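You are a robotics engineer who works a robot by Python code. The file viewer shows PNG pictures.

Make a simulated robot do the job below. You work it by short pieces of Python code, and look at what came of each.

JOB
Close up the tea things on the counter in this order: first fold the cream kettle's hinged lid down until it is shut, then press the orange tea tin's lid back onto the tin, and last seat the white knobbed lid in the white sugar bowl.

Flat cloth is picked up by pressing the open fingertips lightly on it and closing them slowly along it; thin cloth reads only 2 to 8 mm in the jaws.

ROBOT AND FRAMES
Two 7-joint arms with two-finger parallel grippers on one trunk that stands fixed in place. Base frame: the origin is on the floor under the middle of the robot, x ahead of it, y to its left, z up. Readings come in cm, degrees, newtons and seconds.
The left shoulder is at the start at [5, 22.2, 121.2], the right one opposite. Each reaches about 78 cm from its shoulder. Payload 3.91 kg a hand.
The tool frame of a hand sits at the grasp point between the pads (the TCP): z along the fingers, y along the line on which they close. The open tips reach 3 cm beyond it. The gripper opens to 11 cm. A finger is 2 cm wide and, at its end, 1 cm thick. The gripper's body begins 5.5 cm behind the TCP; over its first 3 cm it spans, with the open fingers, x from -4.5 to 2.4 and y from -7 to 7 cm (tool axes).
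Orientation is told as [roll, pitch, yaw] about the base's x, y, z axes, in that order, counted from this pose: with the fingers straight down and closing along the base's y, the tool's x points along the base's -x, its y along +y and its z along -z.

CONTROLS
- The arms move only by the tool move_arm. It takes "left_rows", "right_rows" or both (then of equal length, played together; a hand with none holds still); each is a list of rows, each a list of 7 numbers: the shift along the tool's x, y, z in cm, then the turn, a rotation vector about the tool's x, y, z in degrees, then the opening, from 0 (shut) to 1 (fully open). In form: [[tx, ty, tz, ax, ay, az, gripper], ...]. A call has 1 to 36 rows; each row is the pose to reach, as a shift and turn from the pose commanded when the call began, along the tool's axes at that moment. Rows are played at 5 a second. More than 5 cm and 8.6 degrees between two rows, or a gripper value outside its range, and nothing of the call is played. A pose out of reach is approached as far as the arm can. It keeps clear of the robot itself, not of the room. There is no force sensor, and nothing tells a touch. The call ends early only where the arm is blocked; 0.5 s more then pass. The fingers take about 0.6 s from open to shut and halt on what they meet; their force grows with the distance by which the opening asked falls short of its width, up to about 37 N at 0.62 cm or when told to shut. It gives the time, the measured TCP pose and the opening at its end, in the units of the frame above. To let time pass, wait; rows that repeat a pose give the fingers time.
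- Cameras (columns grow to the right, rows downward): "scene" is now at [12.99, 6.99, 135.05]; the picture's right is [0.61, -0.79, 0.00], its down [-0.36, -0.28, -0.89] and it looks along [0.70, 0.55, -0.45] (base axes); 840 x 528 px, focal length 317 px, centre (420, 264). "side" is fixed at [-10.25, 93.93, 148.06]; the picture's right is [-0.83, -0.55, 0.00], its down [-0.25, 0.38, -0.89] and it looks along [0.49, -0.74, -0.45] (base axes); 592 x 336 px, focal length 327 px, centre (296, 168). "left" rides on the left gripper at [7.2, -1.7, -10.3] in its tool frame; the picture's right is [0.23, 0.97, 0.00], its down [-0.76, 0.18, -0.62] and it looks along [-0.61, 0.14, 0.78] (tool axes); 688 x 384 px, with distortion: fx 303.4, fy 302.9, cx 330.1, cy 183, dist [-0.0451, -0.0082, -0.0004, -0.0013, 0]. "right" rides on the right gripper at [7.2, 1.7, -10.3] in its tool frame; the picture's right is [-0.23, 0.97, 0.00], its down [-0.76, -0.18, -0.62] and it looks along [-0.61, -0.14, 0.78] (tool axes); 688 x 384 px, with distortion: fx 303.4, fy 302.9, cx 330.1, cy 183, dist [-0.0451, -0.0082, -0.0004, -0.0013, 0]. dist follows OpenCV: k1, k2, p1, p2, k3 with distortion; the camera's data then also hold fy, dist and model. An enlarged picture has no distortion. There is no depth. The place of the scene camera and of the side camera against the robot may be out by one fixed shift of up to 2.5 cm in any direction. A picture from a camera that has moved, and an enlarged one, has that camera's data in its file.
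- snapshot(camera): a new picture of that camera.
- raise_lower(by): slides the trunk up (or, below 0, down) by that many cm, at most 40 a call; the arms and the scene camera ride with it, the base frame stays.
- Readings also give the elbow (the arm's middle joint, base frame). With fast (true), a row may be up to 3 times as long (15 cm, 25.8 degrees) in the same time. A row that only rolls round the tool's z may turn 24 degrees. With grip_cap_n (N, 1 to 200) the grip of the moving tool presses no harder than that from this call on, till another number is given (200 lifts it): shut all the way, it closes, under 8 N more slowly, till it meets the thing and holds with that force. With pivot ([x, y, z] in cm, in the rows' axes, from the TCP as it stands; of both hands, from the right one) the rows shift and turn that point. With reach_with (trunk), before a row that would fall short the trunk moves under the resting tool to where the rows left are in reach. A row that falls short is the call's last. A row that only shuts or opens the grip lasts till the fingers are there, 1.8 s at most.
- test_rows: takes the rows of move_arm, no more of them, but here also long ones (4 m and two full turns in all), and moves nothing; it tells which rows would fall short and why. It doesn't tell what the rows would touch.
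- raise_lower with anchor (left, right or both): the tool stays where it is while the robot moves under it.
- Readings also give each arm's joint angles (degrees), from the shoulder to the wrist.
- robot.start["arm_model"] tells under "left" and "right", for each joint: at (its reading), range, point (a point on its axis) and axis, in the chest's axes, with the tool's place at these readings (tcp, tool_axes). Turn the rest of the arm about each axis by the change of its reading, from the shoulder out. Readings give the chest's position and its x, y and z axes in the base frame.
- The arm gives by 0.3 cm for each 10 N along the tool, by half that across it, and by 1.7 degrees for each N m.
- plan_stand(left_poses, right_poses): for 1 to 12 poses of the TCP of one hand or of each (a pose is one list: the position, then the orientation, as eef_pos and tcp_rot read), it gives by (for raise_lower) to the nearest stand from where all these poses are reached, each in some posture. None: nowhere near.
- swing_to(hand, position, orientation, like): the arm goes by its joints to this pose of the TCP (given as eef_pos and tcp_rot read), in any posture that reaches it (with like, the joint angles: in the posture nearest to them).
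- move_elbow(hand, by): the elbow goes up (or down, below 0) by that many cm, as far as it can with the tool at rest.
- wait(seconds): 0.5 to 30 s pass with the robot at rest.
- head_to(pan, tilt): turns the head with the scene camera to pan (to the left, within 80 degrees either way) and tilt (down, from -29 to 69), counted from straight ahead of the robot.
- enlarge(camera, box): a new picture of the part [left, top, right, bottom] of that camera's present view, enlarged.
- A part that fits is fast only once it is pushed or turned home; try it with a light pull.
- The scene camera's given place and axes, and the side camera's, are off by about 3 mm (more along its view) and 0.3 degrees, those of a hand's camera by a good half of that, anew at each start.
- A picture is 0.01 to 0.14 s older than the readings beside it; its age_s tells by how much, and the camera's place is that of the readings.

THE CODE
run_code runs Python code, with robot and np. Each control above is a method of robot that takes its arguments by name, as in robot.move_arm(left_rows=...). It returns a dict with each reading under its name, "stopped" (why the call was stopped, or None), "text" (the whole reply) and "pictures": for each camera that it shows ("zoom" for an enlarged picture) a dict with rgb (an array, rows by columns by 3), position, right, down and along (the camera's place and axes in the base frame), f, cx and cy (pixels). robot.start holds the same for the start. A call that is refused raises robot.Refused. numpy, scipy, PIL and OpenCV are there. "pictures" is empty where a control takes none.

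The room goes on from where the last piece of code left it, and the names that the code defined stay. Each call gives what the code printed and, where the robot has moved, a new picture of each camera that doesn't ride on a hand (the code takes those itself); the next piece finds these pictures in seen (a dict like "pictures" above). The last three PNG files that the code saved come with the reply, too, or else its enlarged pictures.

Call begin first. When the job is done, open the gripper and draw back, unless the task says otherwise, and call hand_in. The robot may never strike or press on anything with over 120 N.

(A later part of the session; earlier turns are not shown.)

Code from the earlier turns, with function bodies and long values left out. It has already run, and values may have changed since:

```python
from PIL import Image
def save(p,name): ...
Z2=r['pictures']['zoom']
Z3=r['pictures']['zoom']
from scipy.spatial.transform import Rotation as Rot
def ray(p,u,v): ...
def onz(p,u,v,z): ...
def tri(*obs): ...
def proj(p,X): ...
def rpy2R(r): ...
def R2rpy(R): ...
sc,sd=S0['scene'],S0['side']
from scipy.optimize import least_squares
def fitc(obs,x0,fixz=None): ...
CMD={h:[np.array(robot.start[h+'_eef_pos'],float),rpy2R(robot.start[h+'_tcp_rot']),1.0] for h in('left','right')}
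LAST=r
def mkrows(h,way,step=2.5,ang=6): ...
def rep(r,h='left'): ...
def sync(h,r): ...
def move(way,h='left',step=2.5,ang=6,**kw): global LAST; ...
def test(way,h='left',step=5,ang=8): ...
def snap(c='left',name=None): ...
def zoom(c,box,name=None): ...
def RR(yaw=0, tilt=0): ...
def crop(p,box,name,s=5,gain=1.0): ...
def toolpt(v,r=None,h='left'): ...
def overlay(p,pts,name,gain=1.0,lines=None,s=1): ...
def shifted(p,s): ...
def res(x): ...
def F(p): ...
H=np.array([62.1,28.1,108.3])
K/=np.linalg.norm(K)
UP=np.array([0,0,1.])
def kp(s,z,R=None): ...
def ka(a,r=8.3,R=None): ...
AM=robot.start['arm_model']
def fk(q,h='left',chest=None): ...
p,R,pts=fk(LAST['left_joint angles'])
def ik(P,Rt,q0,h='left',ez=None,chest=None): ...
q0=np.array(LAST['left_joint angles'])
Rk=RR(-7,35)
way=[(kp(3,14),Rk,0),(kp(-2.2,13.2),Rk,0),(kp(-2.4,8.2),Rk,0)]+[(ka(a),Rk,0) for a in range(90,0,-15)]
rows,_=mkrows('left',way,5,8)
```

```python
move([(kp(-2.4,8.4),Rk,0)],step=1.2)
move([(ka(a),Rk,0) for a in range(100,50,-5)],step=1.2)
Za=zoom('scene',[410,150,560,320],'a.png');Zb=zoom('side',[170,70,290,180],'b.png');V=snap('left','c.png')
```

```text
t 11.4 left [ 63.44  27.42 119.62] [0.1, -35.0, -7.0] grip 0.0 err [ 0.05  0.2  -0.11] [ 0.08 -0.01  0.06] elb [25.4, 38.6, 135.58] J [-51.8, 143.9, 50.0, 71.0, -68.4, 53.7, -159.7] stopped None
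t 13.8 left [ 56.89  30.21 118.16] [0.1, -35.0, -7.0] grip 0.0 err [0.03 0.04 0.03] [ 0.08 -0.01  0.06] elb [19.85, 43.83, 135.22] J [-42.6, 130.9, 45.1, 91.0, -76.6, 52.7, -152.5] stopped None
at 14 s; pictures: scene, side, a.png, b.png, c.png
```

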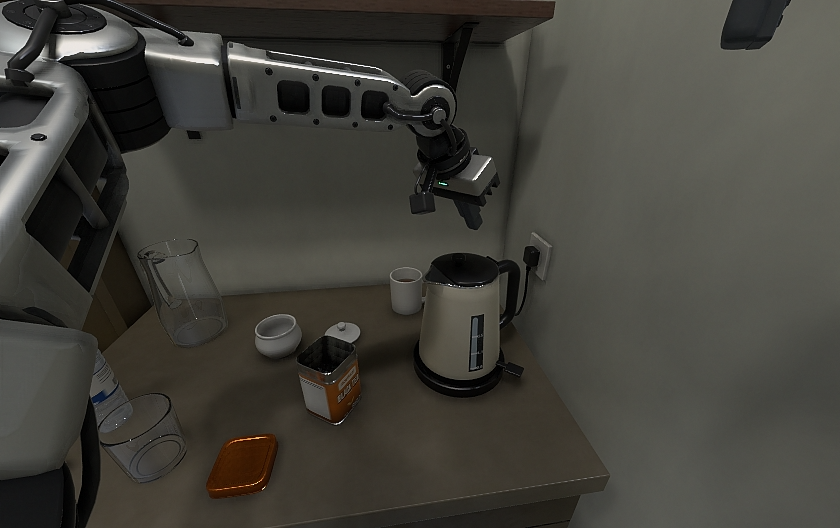

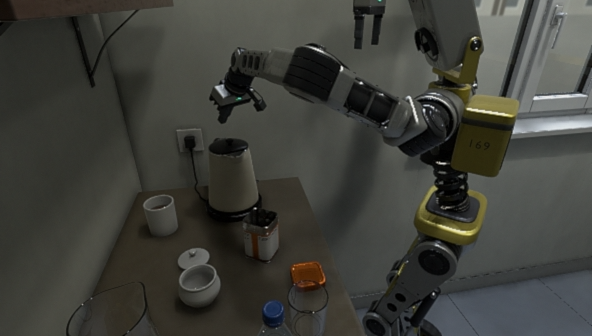

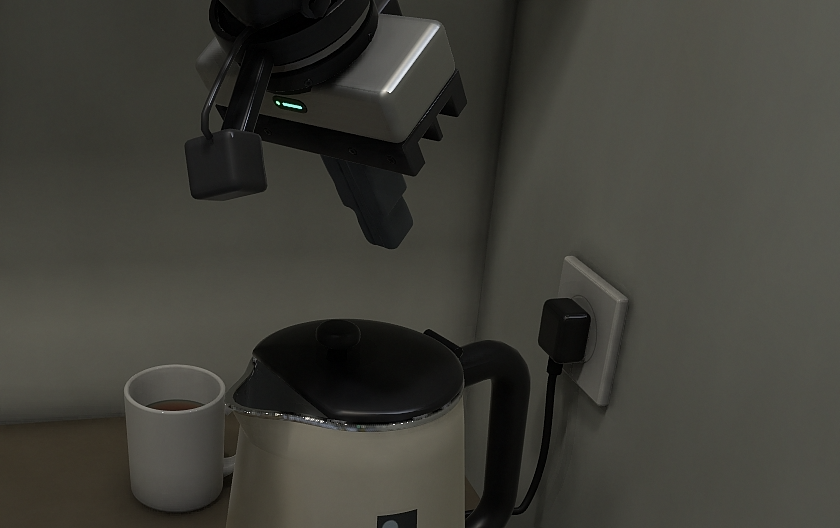

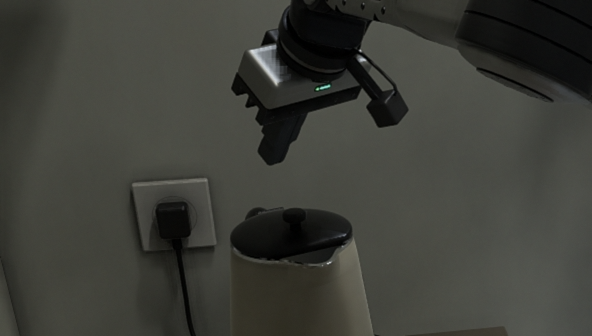

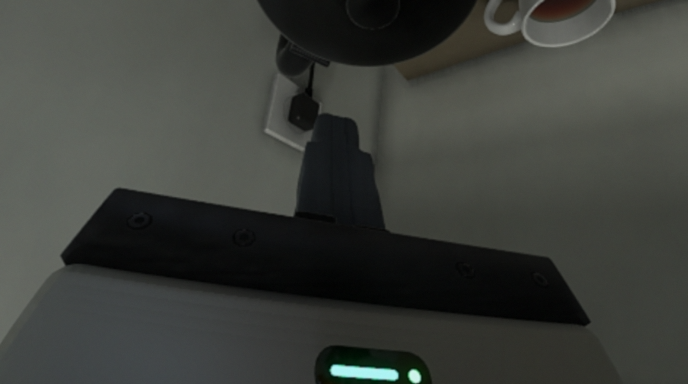

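```python
Zk1=zoom('scene',[418,235,528,305]);Zk2=zoom('side',[200,125,260,165])
overlay(Zk1,None,'a.png',2.2);overlay(Zk2,None,'b.png',2.2,s=2)
print(tri((F(Za),338,331),(F(Zb),294,213)))
```

```text
(array([ 55.15,  31.03, 111.01]), [0.06, 0.06])
at 14 s; pictures: a.png, b.png
```

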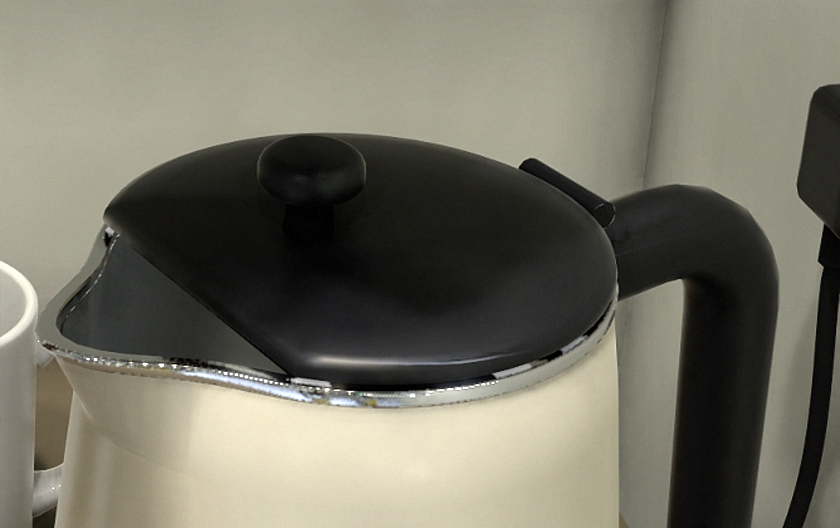

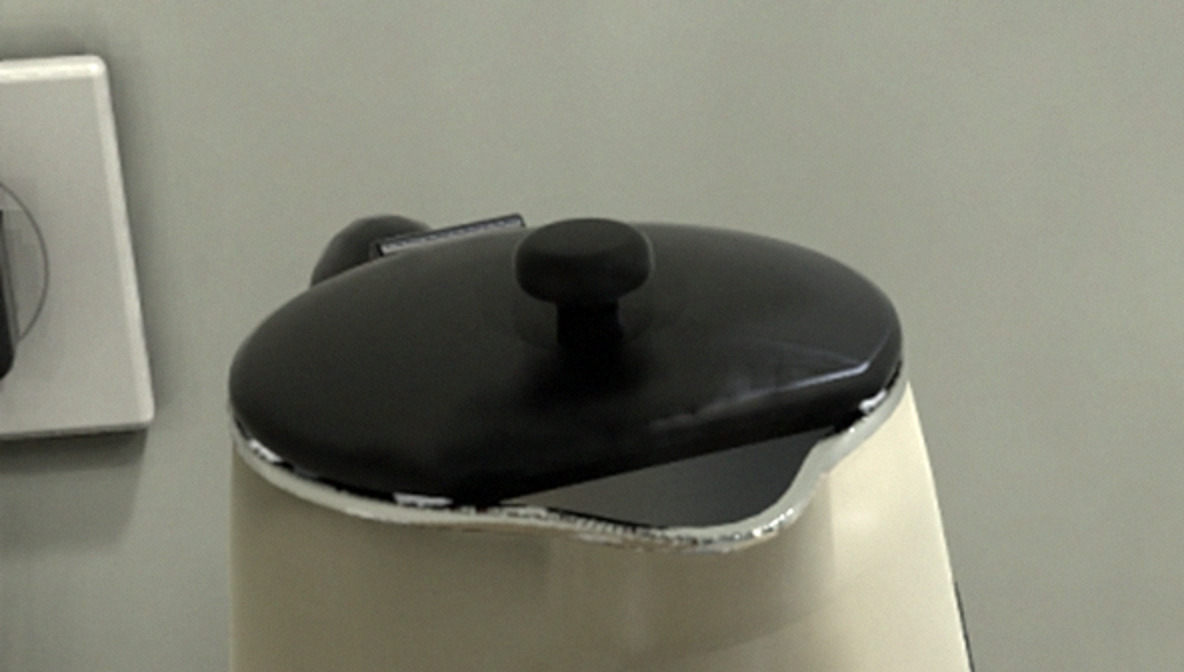

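```python
kn,e=tri((F(Zk1),312,169),(F(Zk2),292,131));print(kn,e)
Rp=RR(5,8)
def tip(p,R): return np.array(p)-R[:,2]*3
way=[(tip(kn+[0,0,4.5],Rp),Rp,0),(tip(kn+[0,0,1.5],Rp),Rp,0)]
test(way)
move(way,step=1.5,ang=4)
Za=zoom('scene',[418,215,528,285]);Zb=zoom('side',[195,115,265,160])
overlay(Za,None,'a.png',2.2);overlay(Zb,None,'b.png',2.2)
```

```text
[ 55.15  31.02 110.79] [0.0, 0.0]
every row is in reach
t 16.1 left [ 54.7   31.09 115.25] [0.1, -7.9, 5.2] grip 0.0 err [-0.03  0.1  -0.01] [0.09 0.11 0.21] elb [24.44, 38.89, 135.92] J [-49.6, 142.5, 44.2, 72.5, -58.6, 77.0, -153.9] stopped None
at 16 s; pictures: scene, side, a.png, b.png
```

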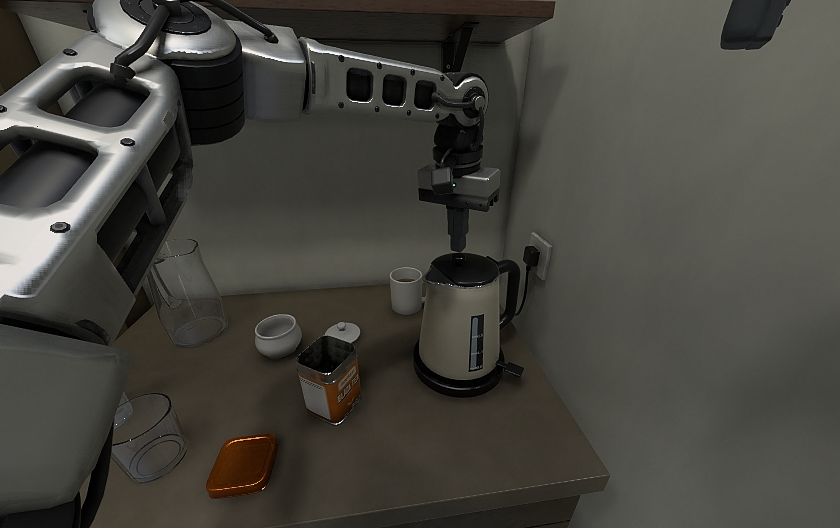

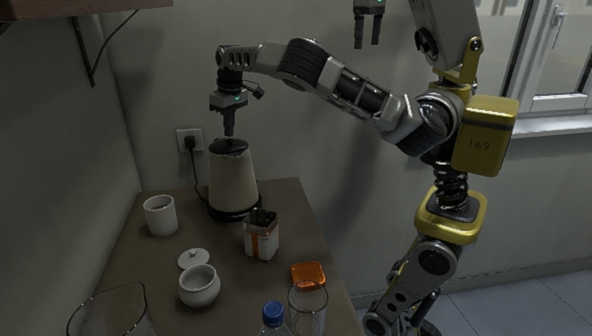

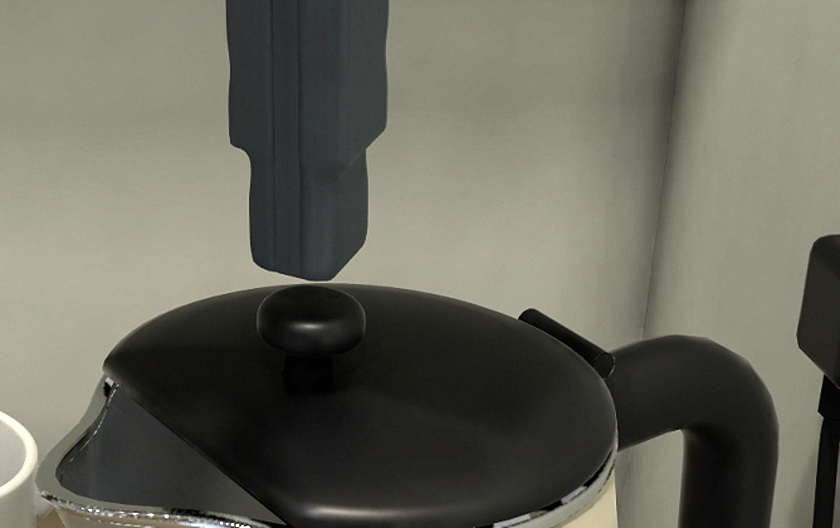

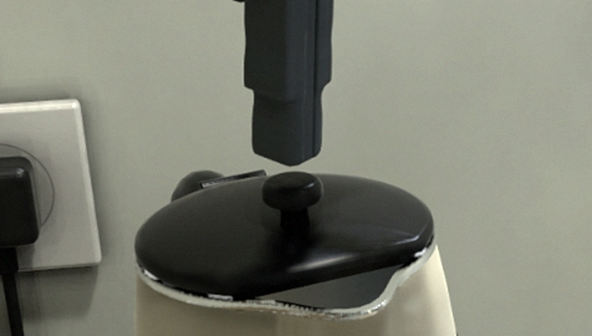

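```python
for dz in (0.9,0.6,0.35,0.15,-0.05):
    r=move([(tip(kn+[0,0,dz],Rp),Rp,0,2)])
    if r['left_eef_pos'][2]-CMD['left'][0][2]>0.35: break
move([(tip(kn+[0,0,6],Rp),Rp,0)],step=1.5)
Zk3=zoom('scene',[418,235,528,305]);overlay(Zk3,None,'a.png',2.2)
d=np.abs(Zk3['rgb'].astype(int)-Zk1['rgb']).sum(2);Image.fromarray(np.clip(d*4,0,255).astype(np.uint8)).save('b.png')
```

```text
t 16.9 left [ 54.72  31.1  114.6 ] [0.2, -7.9, 5.1] grip 0.0 err [-0.01  0.11 -0.06] [0.19 0.12 0.13] elb [24.55, 39.36, 135.69] J [-50.0, 142.3, 44.0, 73.1, -58.9, 76.2, -153.6] stopped None
t 17.6 left [ 54.72  31.17 114.49] [0.2, -7.9, 5.1] grip 0.0 err [-0.01  0.18  0.13] [0.19 0.12 0.13] elb [24.4, 38.91, 135.66] J [-50.2, 142.2, 43.9, 73.4, -59.0, 75.8, -153.5] stopped None
t 18.1 left [ 54.71  31.16 114.46] [0.3, -7.9, 5.2] grip 0.0 err [-0.02  0.17  0.35] [0.29 0.13 0.24] elb [24.4, 38.91, 135.66] J [-50.3, 142.2, 43.9, 73.5, -59.1, 75.6, -153.5] stopped None
t 18.6 left [ 54.71  31.16 114.45] [0.3, -8.0, 5.2] grip 0.0 err [-0.02  0.17  0.54] [0.3  0.03 0.24] elb [24.4, 38.91, 135.66] J [-50.3, 142.1, 43.8, 73.5, -59.1, 75.4, -153.4] stopped None
t 19.9 left [ 54.74  31.14 119.71] [0.3, -7.8, 5.2] grip 0.0 err [ 0.01  0.15 -0.05] [0.28 0.23 0.24] elb [24.57, 38.86, 136.29] J [-49.3, 142.7, 50.9, 67.4, -60.4, 85.2, -155.0] stopped None
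at 20 s; pictures: scene, side, a.png, b.png
```

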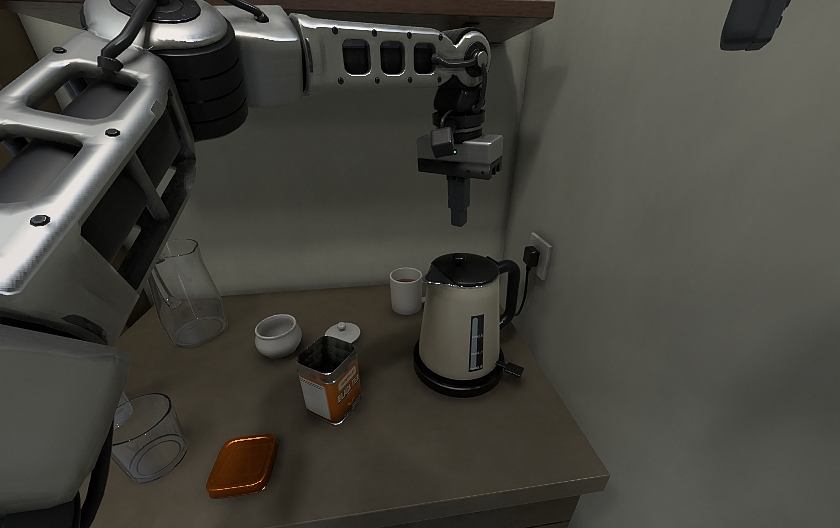

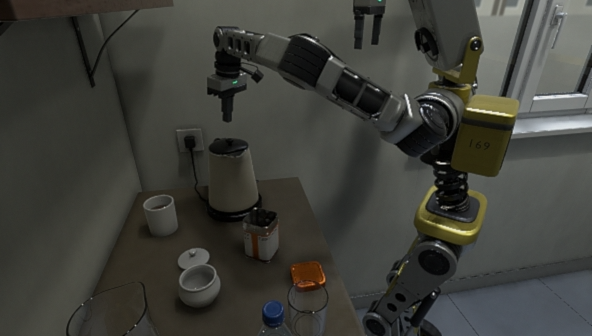

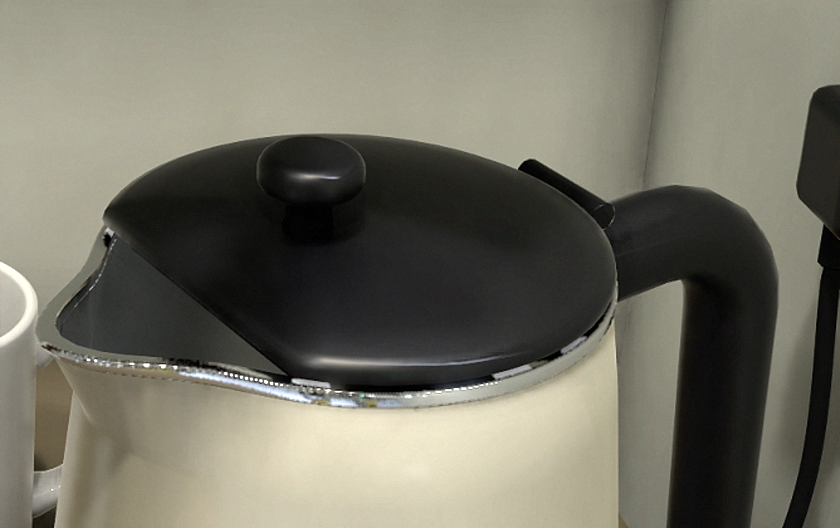

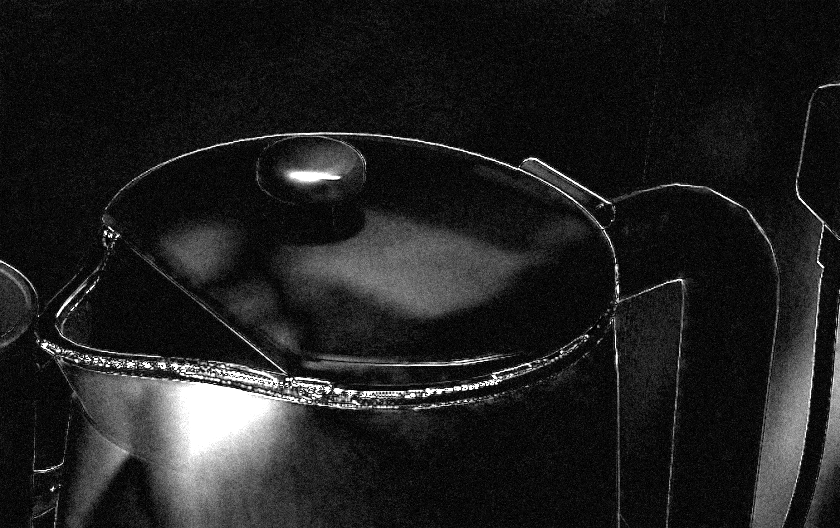

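```python
move([([44,35,120],RR(10,0),0.5),([32,41,112],RR(10,0),1)])
T1=snap('left');print(proj(T1,[34.7,42.5,98]))
u,v=proj(T1,[34.7,42.5,97])[0]
T1z=zoom('left',[u-110,max(0,v-75),u+110,max(0,v-75)+150]);overlay(T1z,None,'a.png',1.5,s=2)
T1s=zoom('scene',[280,325,380,430]);overlay(T1s,None,'b.png',1.8)
T1d=zoom('side',[232,200,292,268]);overlay(T1d,None,'c.png',1.8,s=2)
```

```text
t 22.7 left [ 32.03  41.02 112.08] [-0.1, -0.3, 10.0] grip 10.97 err [0.03 0.02 0.08] [-0.05 -0.31 -0.  ] elb [6.89, 51.82, 121.53] J [-17.9, 89.6, 38.1, 116.5, -81.1, 107.9, -142.2] stopped None
[[333.36 103.32]]
at 23 s; pictures: scene, side, a.png, b.png, c.png
```

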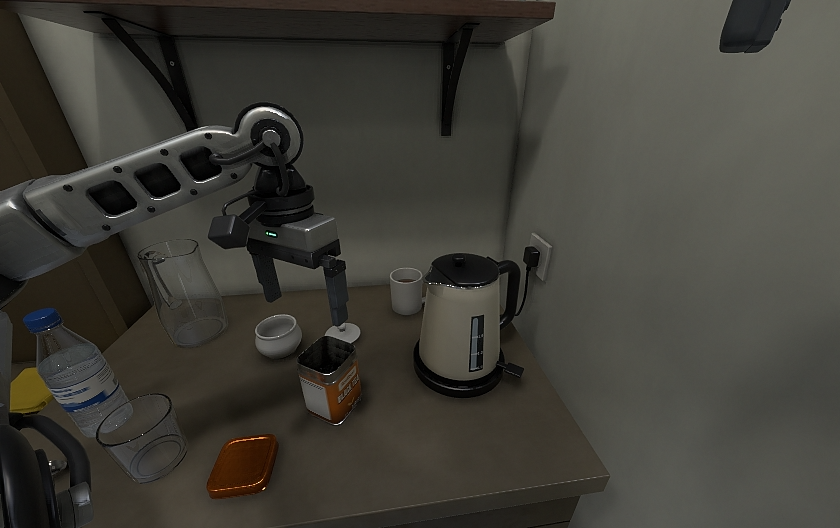

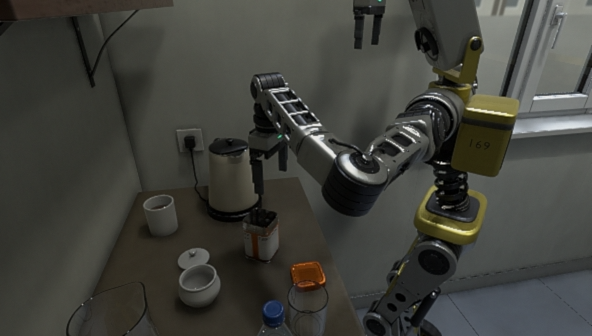

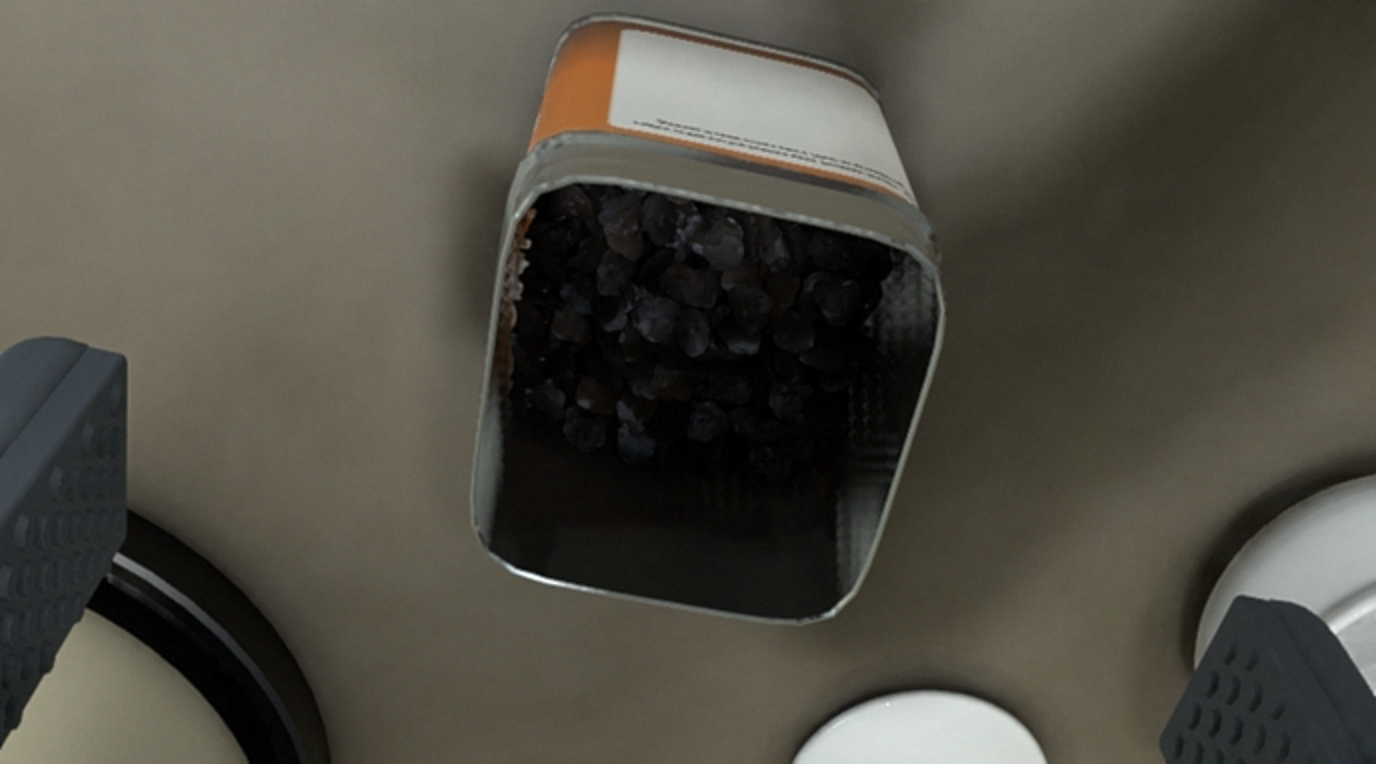

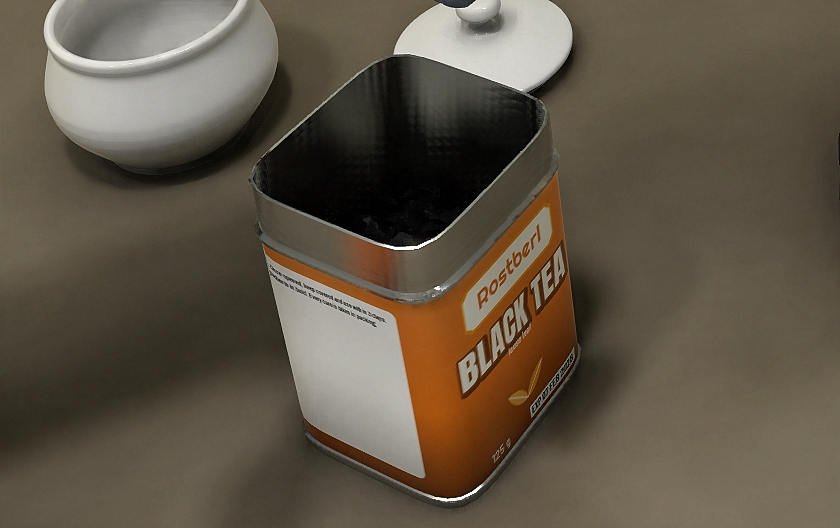

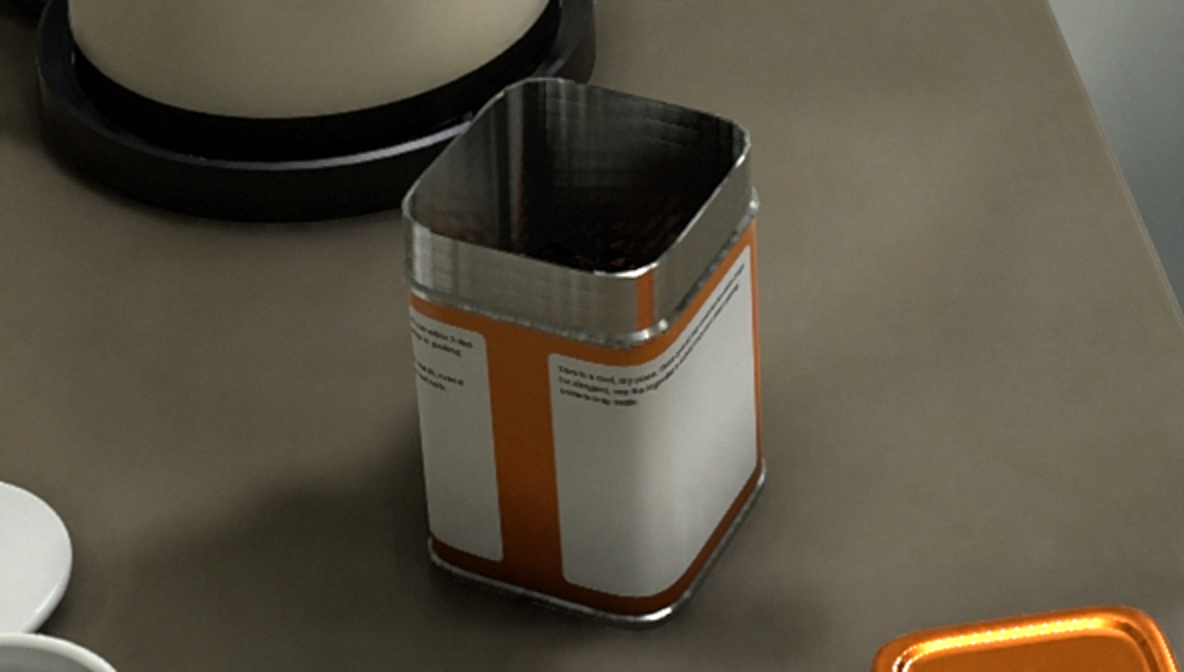

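```python
def sdf(q,c,yaw,a,b,r):
    cs,sn=np.cos(np.radians(yaw)),np.sin(np.radians(yaw))
    d=q[:2]-c;x=abs(d[0]*cs+d[1]*sn)-(a/2-r);y=abs(-d[0]*sn+d[1]*cs)-(b/2-r)
    return np.hypot(max(x,0),max(y,0))+min(max(x,y),0)-r
def fitrr(obs,x0,fixz=None):
    def f(x):
        z=x[2] if fixz is None else fixz
        return np.array([sdf(onz(p,*uv,z),x[:2],*x[3:]) for p,pts in obs for uv in pts])
    s=least_squares(f,x0);return s.x,round(np.sqrt((s.fun**2).mean()),3)
def rrpts(c,z,yaw,a,b,r):
    P=[]
    for k,(sx,sy) in enumerate([(1,1),(-1,1),(-1,-1),(1,-1)]):
        for t in np.linspace(0,90,7)+90*k:
            P.append([sx*(a/2-r)+r*np.cos(np.radians(t)),sy*(b/2-r)+r*np.sin(np.radians(t)),0])
    P.append(P[0]);return np.array(P)@Rot.from_euler('z',yaw,degrees=True).as_matrix().T+[c[0],c[1],z]
h1=np.array([(540,188),(580,179),(650,187),(750,209),(850,231),(900,245),(935,272),(942,305),(935,350),(905,450),(875,550),(855,595),(830,617),(800,622),(700,608),(600,590),(520,573),(490,550),(474,515),(478,450),(490,350),(503,270),(515,215)])/2
s1=[(252,178),(270,150),(320,108),(370,64),(400,55),(440,65),(500,85),(535,97),(547,115),(535,140),(490,187),(440,235),(415,247),(385,245),(330,225),(280,203),(258,192)]
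d1=np.array([(404,205),(430,165),(470,120),(505,88),(545,79),(620,93),(700,111),(745,130),(748,150),(710,205),(665,255),(635,272),(590,270),(500,250),(430,230)])/2
x0=[34.7,42.5,98,10,7.5,6.5,1.2]
print(fitrr([(T1z,h1),(F(T1s),s1),(F(T1d),d1)],x0))
for o in [(T1z,h1),(F(T1s),s1),(F(T1d),d1)]: print(fitrr([o],x0,98.1))
print('bottle cap',tri((F(sc),48,313),(F(sd),273,310)))
print('glass rim',tri((F(sc),140,415),(F(sd),308,296)))
print('lid',tri((F(Z2),290,420),(F(Z3),395,268)))
```

```text
(array([34.7 , 42.51, 98.34, 11.93,  7.23,  7.19,  1.38]), np.float64(0.132))
(array([   34.68,    42.69, -3411.19,    12.07,     7.16,     7.21,
           1.33]), np.float64(0.03))
(array([  34.82,   42.6 , 4965.59,   12.06,    7.27,    7.32,    1.41]), np.float64(0.027))
(array([   35.12,    42.22, 22624.82,    12.15,     7.42,     7.24,
           1.54]), np.float64(0.035))
bottle cap (array([  9.84,  69.29, 108.14]), [0.3, 0.3])
glass rim (array([12.6 , 55.08, 95.93]), [0.3, 0.3])
lid (array([19.79, 43.67, 88.5 ]), [0.12, 0.12])
at 23 s; pictures: none, as the robot has not moved
```

```python
def look(X,half=(110,75),name=None,gain=1.5,s=2):
    p=snap('left');u,v=proj(p,X)[0]
    t=max(0,v-half[1]);l=max(0,u-half[0])
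    z=zoom('left',[l,t,l+2*half[0],t+2*half[1]])
    if name: overlay(z,None,name,gain,s=s)
    return z
move([([27,45,107],RR(0,0),1)])
T2z=look([34.7,42.6,98],name='a.png')
test([([19,42.5,103],RR(30,0),1)])
```

```text
t 23.9 left [ 26.86  44.97 107.05] [0.0, -0.2, 0.1] grip 10.97 err [-0.14 -0.03  0.05] [ 0.  -0.2  0.1] elb [1.11, 51.03, 113.83] J [-34.5, 70.9, 56.3, 121.9, -93.4, 115.1, -162.6] stopped None
every row is in reach
at 24 s; pictures: scene, side, a.png
```

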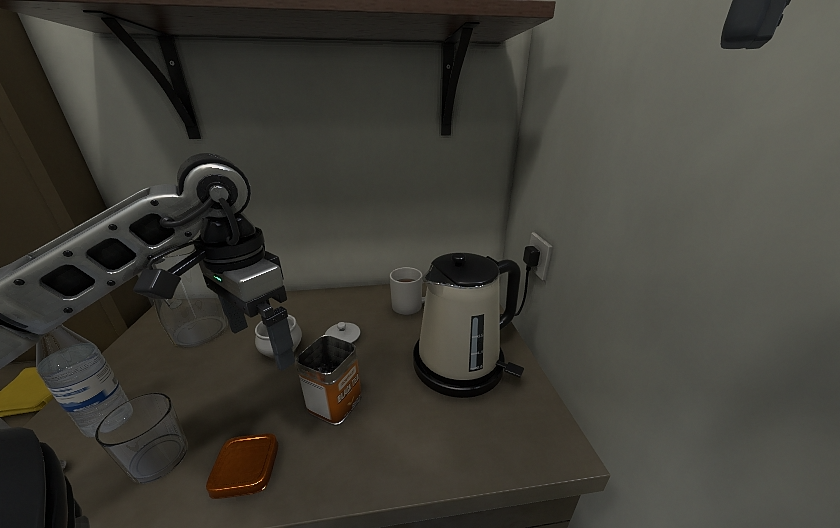

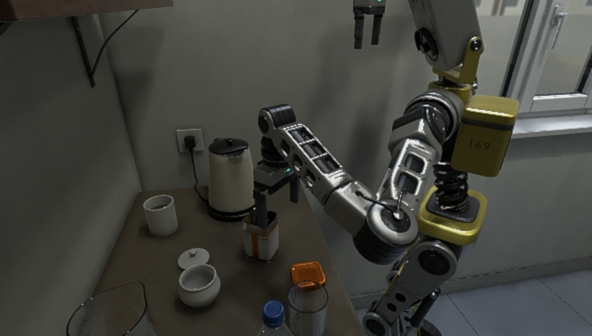

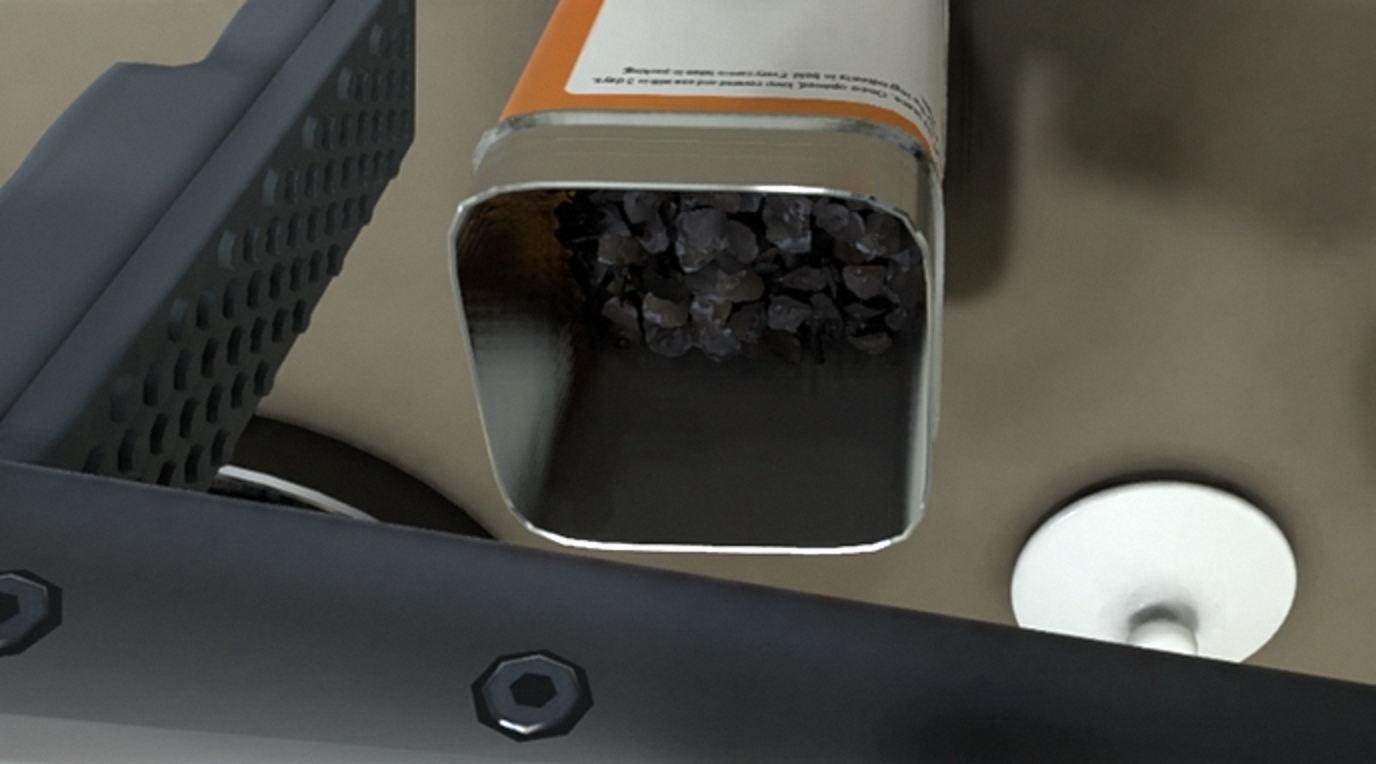

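```python
h2=np.array([(500,190),(550,186),(650,187),(750,189),(840,193),(885,205),(915,228),(928,262),(928,350),(924,450),(918,510),(905,537),(878,548),(820,551),(700,548),(600,545),(560,539),(528,524),(506,495),(490,430),(470,330),(453,245),(460,210)])/2
print(fitrr([(T1z,h1),(T2z,h2)],x0))
print(fitrr([(T2z,h2)],x0,98.1))
r=robot.move_elbow(hand='left',by=16);LAST=r;rep(r)
for yaw in(-45,0,45,90,135):
  for ez in(135,128,121):
    q,e,el=ik(np.array([19.8,43.7,90.2]),RR(yaw,0),np.array(LAST['left_joint angles']),ez=ez);print(yaw,ez,np.round(q),round(e,2),el)
```

```text
(array([34.77, 42.73, 97.9 , 11.74,  7.22,  7.21,  1.32]), np.float64(0.035))
(array([  34.62,   42.75, 3154.4 ,   11.39,    7.15,    7.07,    1.26]), np.float64(0.025))
t 25.3 left [ 26.85  45.06 107.07] [0.1, -0.1, 0.2] grip 10.97 err [-0.15  0.06  0.07] [ 0.1 -0.1  0.2] elb [-0.03, 51.35, 118.47] J [-65.5, 74.8, 80.1, 121.8, -88.1, 104.9, -162.3] stopped None
-45 135 [ -66.   82.   29.  135. -127.   75. -172.] 5.98 [  2.67  51.71 118.23]
-45 128 [ -66.   82.   29.  135. -127.   75. -172.] 5.98 [  2.66  51.71 118.23]
-45 121 [ -66.   82.   29.  135. -127.   75. -172.] 5.98 [  2.64  51.71 118.22]
0 135 [ -66.   57.   49.  129. -113.   82. -168.] 0.03 [ -8.37  47.78 113.78]
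0 128 [ -66.   57.   49.  129. -113.   82. -168.] 0.02 [ -8.39  47.77 113.77]
0 121 [ -66.   57.   49.  129. -113.   82. -168.] 0.01 [ -8.4   47.76 113.77]
45 135 [ -66.   57.   49.  129. -113.   82. -123.] 0.03 [ -8.38  47.78 113.78]
45 128 [ -66.   57.   49.  129. -113.   82. -123.] 0.02 [ -8.39  47.77 113.77]
45 121 [ -66.   57.   49.  129. -113.   82. -123.] 0.01 [ -8.41  47.76 113.76]
90 135 [ -66.   57.   49.  129. -113.   82.  -78.] 0.03 [ -8.38  47.78 113.78]
90 128 [ -66.   57.   49.  129. -113.   82.  -78.] 0.02 [ -8.4   47.77 113.77]
90 121 [ -66.   56.   49.  129. -114.   82.  -78.] 0.01 [ -8.41  47.75 113.76]
135 135 [ -66.   57.   49.  129. -113.   82.  -33.] 0.03 [ -8.38  47.78 113.78]
135 128 [ -66.   57.   49.  129. -113.   82.  -33.] 0.02 [ -8.39  47.77 113.77]
135 121 [ -66.   56.   49.  129. -114.   82.  -33.] 0.01 [ -8.41  47.76 113.76]
at 25 s; pictures: scene, side
```

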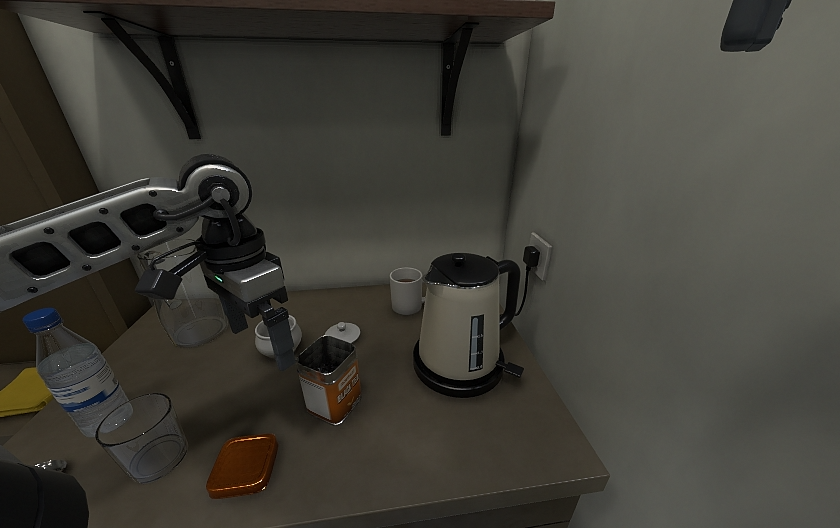

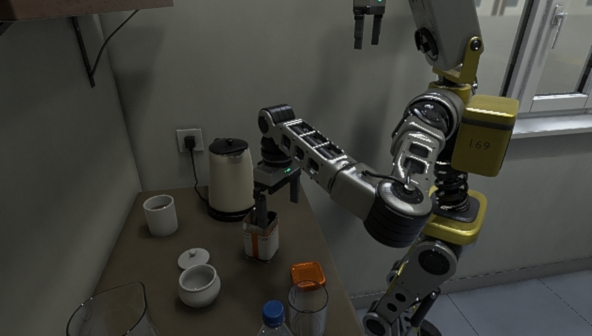

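```python
qs=np.array(robot.start['left_joint angles'])
for P,yaw in (([19.8,43.7,90.2],45),([19.8,43.7,103],45),([27,43,106],30),([34.7,42.7,101],12),([34.7,42.7,101],102)):
  for q0_ in (qs,np.array(LAST['left_joint angles'])):
   for ez in(135,128,121,112):
    q,e,el=ik(np.array(P),RR(yaw,0),q0_,ez=ez);print(P,yaw,ez,np.round(q),round(e,2),el)
```

```text
[19.8, 43.7, 90.2] 45 135 [  -6.  121.  -51.  129.  -98.   27. -105.] 0.0 [  7.66  48.4  134.97]
[19.8, 43.7, 90.2] 45 128 [  42.  112.  -83.  129. -103.   50. -112.] 0.0 [ -0.97  50.53 128.06]
[19.8, 43.7, 90.2] 45 121 [  86.  114. -115.  129. -108.   67. -117.] 0.0 [ -5.77  49.96 121.07]
[19.8, 43.7, 90.2] 45 112 [ 119.  126. -134.  129. -115.   86. -125.] 0.0 [ -8.74  47.02 112.05]
[19.8, 43.7, 90.2] 45 135 [ -66.   57.   49.  129. -113.   82. -123.] 0.03 [ -8.38  47.78 113.78]
[19.8, 43.7, 90.2] 45 128 [ -66.   57.   49.  129. -113.   82. -123.] 0.02 [ -8.39  47.77 113.77]
[19.8, 43.7, 90.2] 45 121 [ -66.   57.   49.  129. -113.   82. -123.] 0.01 [ -8.41  47.76 113.76]
[19.8, 43.7, 90.2] 45 112 [ -61.   54.   46.  129. -115.   86. -125.] 0.0 [ -8.75  47.   112.  ]
[19.8, 43.7, 103] 45 135 [  41.  129.  -60.  135.  -76.   62. -125.] 0.0 [ -5.85  46.23 135.01]
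[19.8, 43.7, 103] 45 128 [  64.  123.  -72.  135.  -83.   77. -122.] 0.0 [ -8.1   48.05 128.03]
[19.8, 43.7, 103] 45 121 [  91.  121.  -88.  135.  -89.   92. -121.] 0.0 [ -8.63  48.69 121.05]
[19.8, 43.7, 103] 45 112 [ 125.  124. -109.  135.  -96.  111. -122.] 0.0 [ -6.98  47.91 112.07]
[19.8, 43.7, 103] 45 135 [ -66.   58.   77.  135.  -93.  104. -121.] 0.02 [ -7.79  48.39 115.01]
[19.8, 43.7, 103] 45 128 [ -66.   58.   77.  135.  -93.  104. -121.] 0.01 [ -7.8   48.39 115.  ]
[19.8, 43.7, 103] 45 121 [ -66.   58.   77.  135.  -93.  104. -121.] 0.01 [ -7.81  48.38 115.  ]
[19.8, 43.7, 103] 45 112 [ -55.   56.   71.  135.  -96.  111. -122.] 0.0 [ -6.96  47.9  112.01]
[27, 43, 106] 30 135 [  24.  121.  -36.  125.  -70.   68. -135.] 0.0 [  0.41  48.14 135.  ]
[27, 43, 106] 30 128 [  48.  110.  -49.  125.  -79.   83. -131.] 0.0 [ -0.69  50.59 128.04]
[27, 43, 106] 30 121 [  92.  104.  -84.  125.  -86.   97. -129.] 0.0 [ -0.33  51.48 121.14]
[27, 43, 106] 30 112 [ 151.  110. -131.  125.  -94.  115. -129.] 0.0 [  1.89  50.63 112.95]
[27, 43, 106] 30 135 [ -66.   76.   78.  125.  -88.  103. -128.] 0.02 [  0.17  51.45 118.59]
[27, 43, 106] 30 128 [ -66.   76.   78.  125.  -88.  103. -128.] 0.01 [  0.16  51.45 118.58]
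[27, 43, 106] 30 121 [ -66.   76.   78.  125.  -88.  103. -128.] 0.0 [  0.15  51.45 118.58]
[27, 43, 106] 30 112 [ -29.   70.   49.  125.  -94.  115. -129.] 0.0 [  1.89  50.63 112.95]
[34.7, 42.7, 101] 12 135 [ -15.  121.  -10.  112.  -68.   57. -151.] 0.0 [ 10.58  47.92 134.99]
[34.7, 42.7, 101] 12 128 [ -10.  104.   -2.  112.  -81.   73. -147.] 0.0 [  8.21  50.96 128.  ]
[34.7, 42.7, 101] 12 121 [ -43.   91.   40.  112.  -90.   87. -146.] 0.0 [  7.35  51.84 121.52]
[34.7, 42.7, 101] 12 112 [   7.   71.    4.  112. -104.  107. -148.] 0.0 [  8.02  50.34 112.02]
[34.7, 42.7, 101] 12 135 [ -15.  120.  -10.  112.  -68.   57. -151.] 0.0 [ 10.57  47.94 134.97]
[34.7, 42.7, 101] 12 128 [ -10.  104.   -2.  112.  -81.   73. -147.] 0.0 [  8.21  50.96 127.98]
[34.7, 42.7, 101] 12 121 [ -66.   91.   64.  112.  -91.   88. -146.] 0.0 [  7.34  51.84 121.25]
[34.7, 42.7, 101] 12 112 [ -66.   91.   64.  112.  -91.   88. -146.] 0.01 [  7.33  51.84 121.24]
[34.7, 42.7, 101] 102 135 [-15. 121. -10. 112. -68.  57. -61.] 0.0 [ 10.58  47.92 135.  ]
[34.7, 42.7, 101] 102 128 [-10. 104.  -2. 112. -81.  73. -57.] 0.0 [  8.21  50.96 128.  ]
[34.7, 42.7, 101] 102 121 [-43.  91.  40. 112. -90.  87. -56.] 0.0 [  7.35  51.84 121.51]
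[34.7, 42.7, 101] 102 112 [   7.   71.    4.  112. -104.  107.  -58.] 0.0 [  8.02  50.34 112.02]
[34.7, 42.7, 101] 102 135 [-15. 120. -10. 112. -68.  57. -61.] 0.0 [ 10.57  47.93 134.98]
[34.7, 42.7, 101] 102 128 [-10. 104.  -2. 112. -81.  73. -57.] 0.0 [  8.21  50.96 127.98]
[34.7, 42.7, 101] 102 121 [-66.  91.  64. 112. -91.  88. -56.] 0.0 [  7.34  51.84 121.25]
[34.7, 42.7, 101] 102 112 [-66.  91.  64. 112. -91.  88. -56.] 0.01 [  7.32  51.84 121.24]
at 25 s; pictures: none, as the robot has not moved
```

```python
move([([32,41,113],RR(15,0),1),([42,36,120],RR(20,0),1)])
r=robot.move_elbow(hand='left',by=16);LAST=r;rep(r)
```

```text
t 27.8 left [ 41.99  36.1  119.9 ] [0.1, 0.1, 20.1] grip 10.97 err [-0.01  0.1  -0.1 ] [0.06 0.13 0.1 ] elb [16.34, 47.47, 132.27] J [-42.9, 118.7, 60.7, 92.6, -68.3, 102.4, -132.0] stopped None
t 29.4 left [ 42.08  36.11 119.79] [0.1, 0.1, 20.1] grip 10.97 err [ 0.08  0.11 -0.21] [0.06 0.13 0.1 ] elb [13.8, 39.66, 143.74] J [-16.6, 143.6, 9.8, 92.6, -38.7, 77.4, -150.2] stopped None
at 29 s; pictures: scene, side
```

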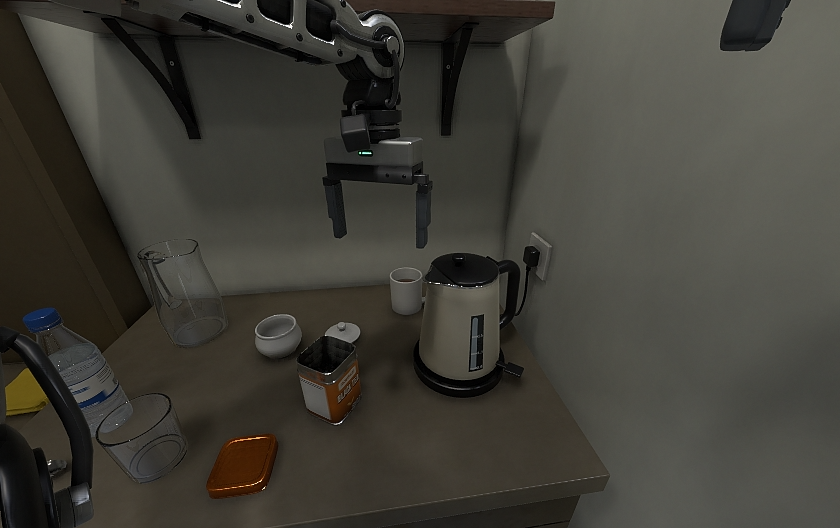

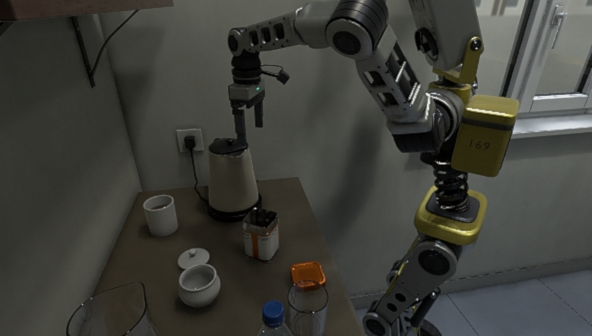

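```python
way=[([28,40,113],RR(35,0),1),([19,42.5,104],RR(45,0),1)]
test(way);move(way)
L1z=look([19.8,43.7,88.4],name='a.png',gain=1.8)
L1s=zoom('scene',[190,420,300,510]);overlay(L1s,None,'b.png',2.2)
L1d=zoom('side',[280,250,340,300]);overlay(L1d,None,'c.png',1.8,s=2)
```

```text
every row is in reach
t 32.4 left [ 18.88  42.51 104.11] [-0.2, -0.1, 45.0] grip 10.97 err [-0.12  0.01  0.11] [-0.07 -0.21 -0.  ] elb [-5.05, 44.1, 139.48] J [32.0, 136.6, -56.2, 138.1, -70.2, 54.1, -127.4] stopped None
at 32 s; pictures: scene, side, a.png, b.png, c.png
```

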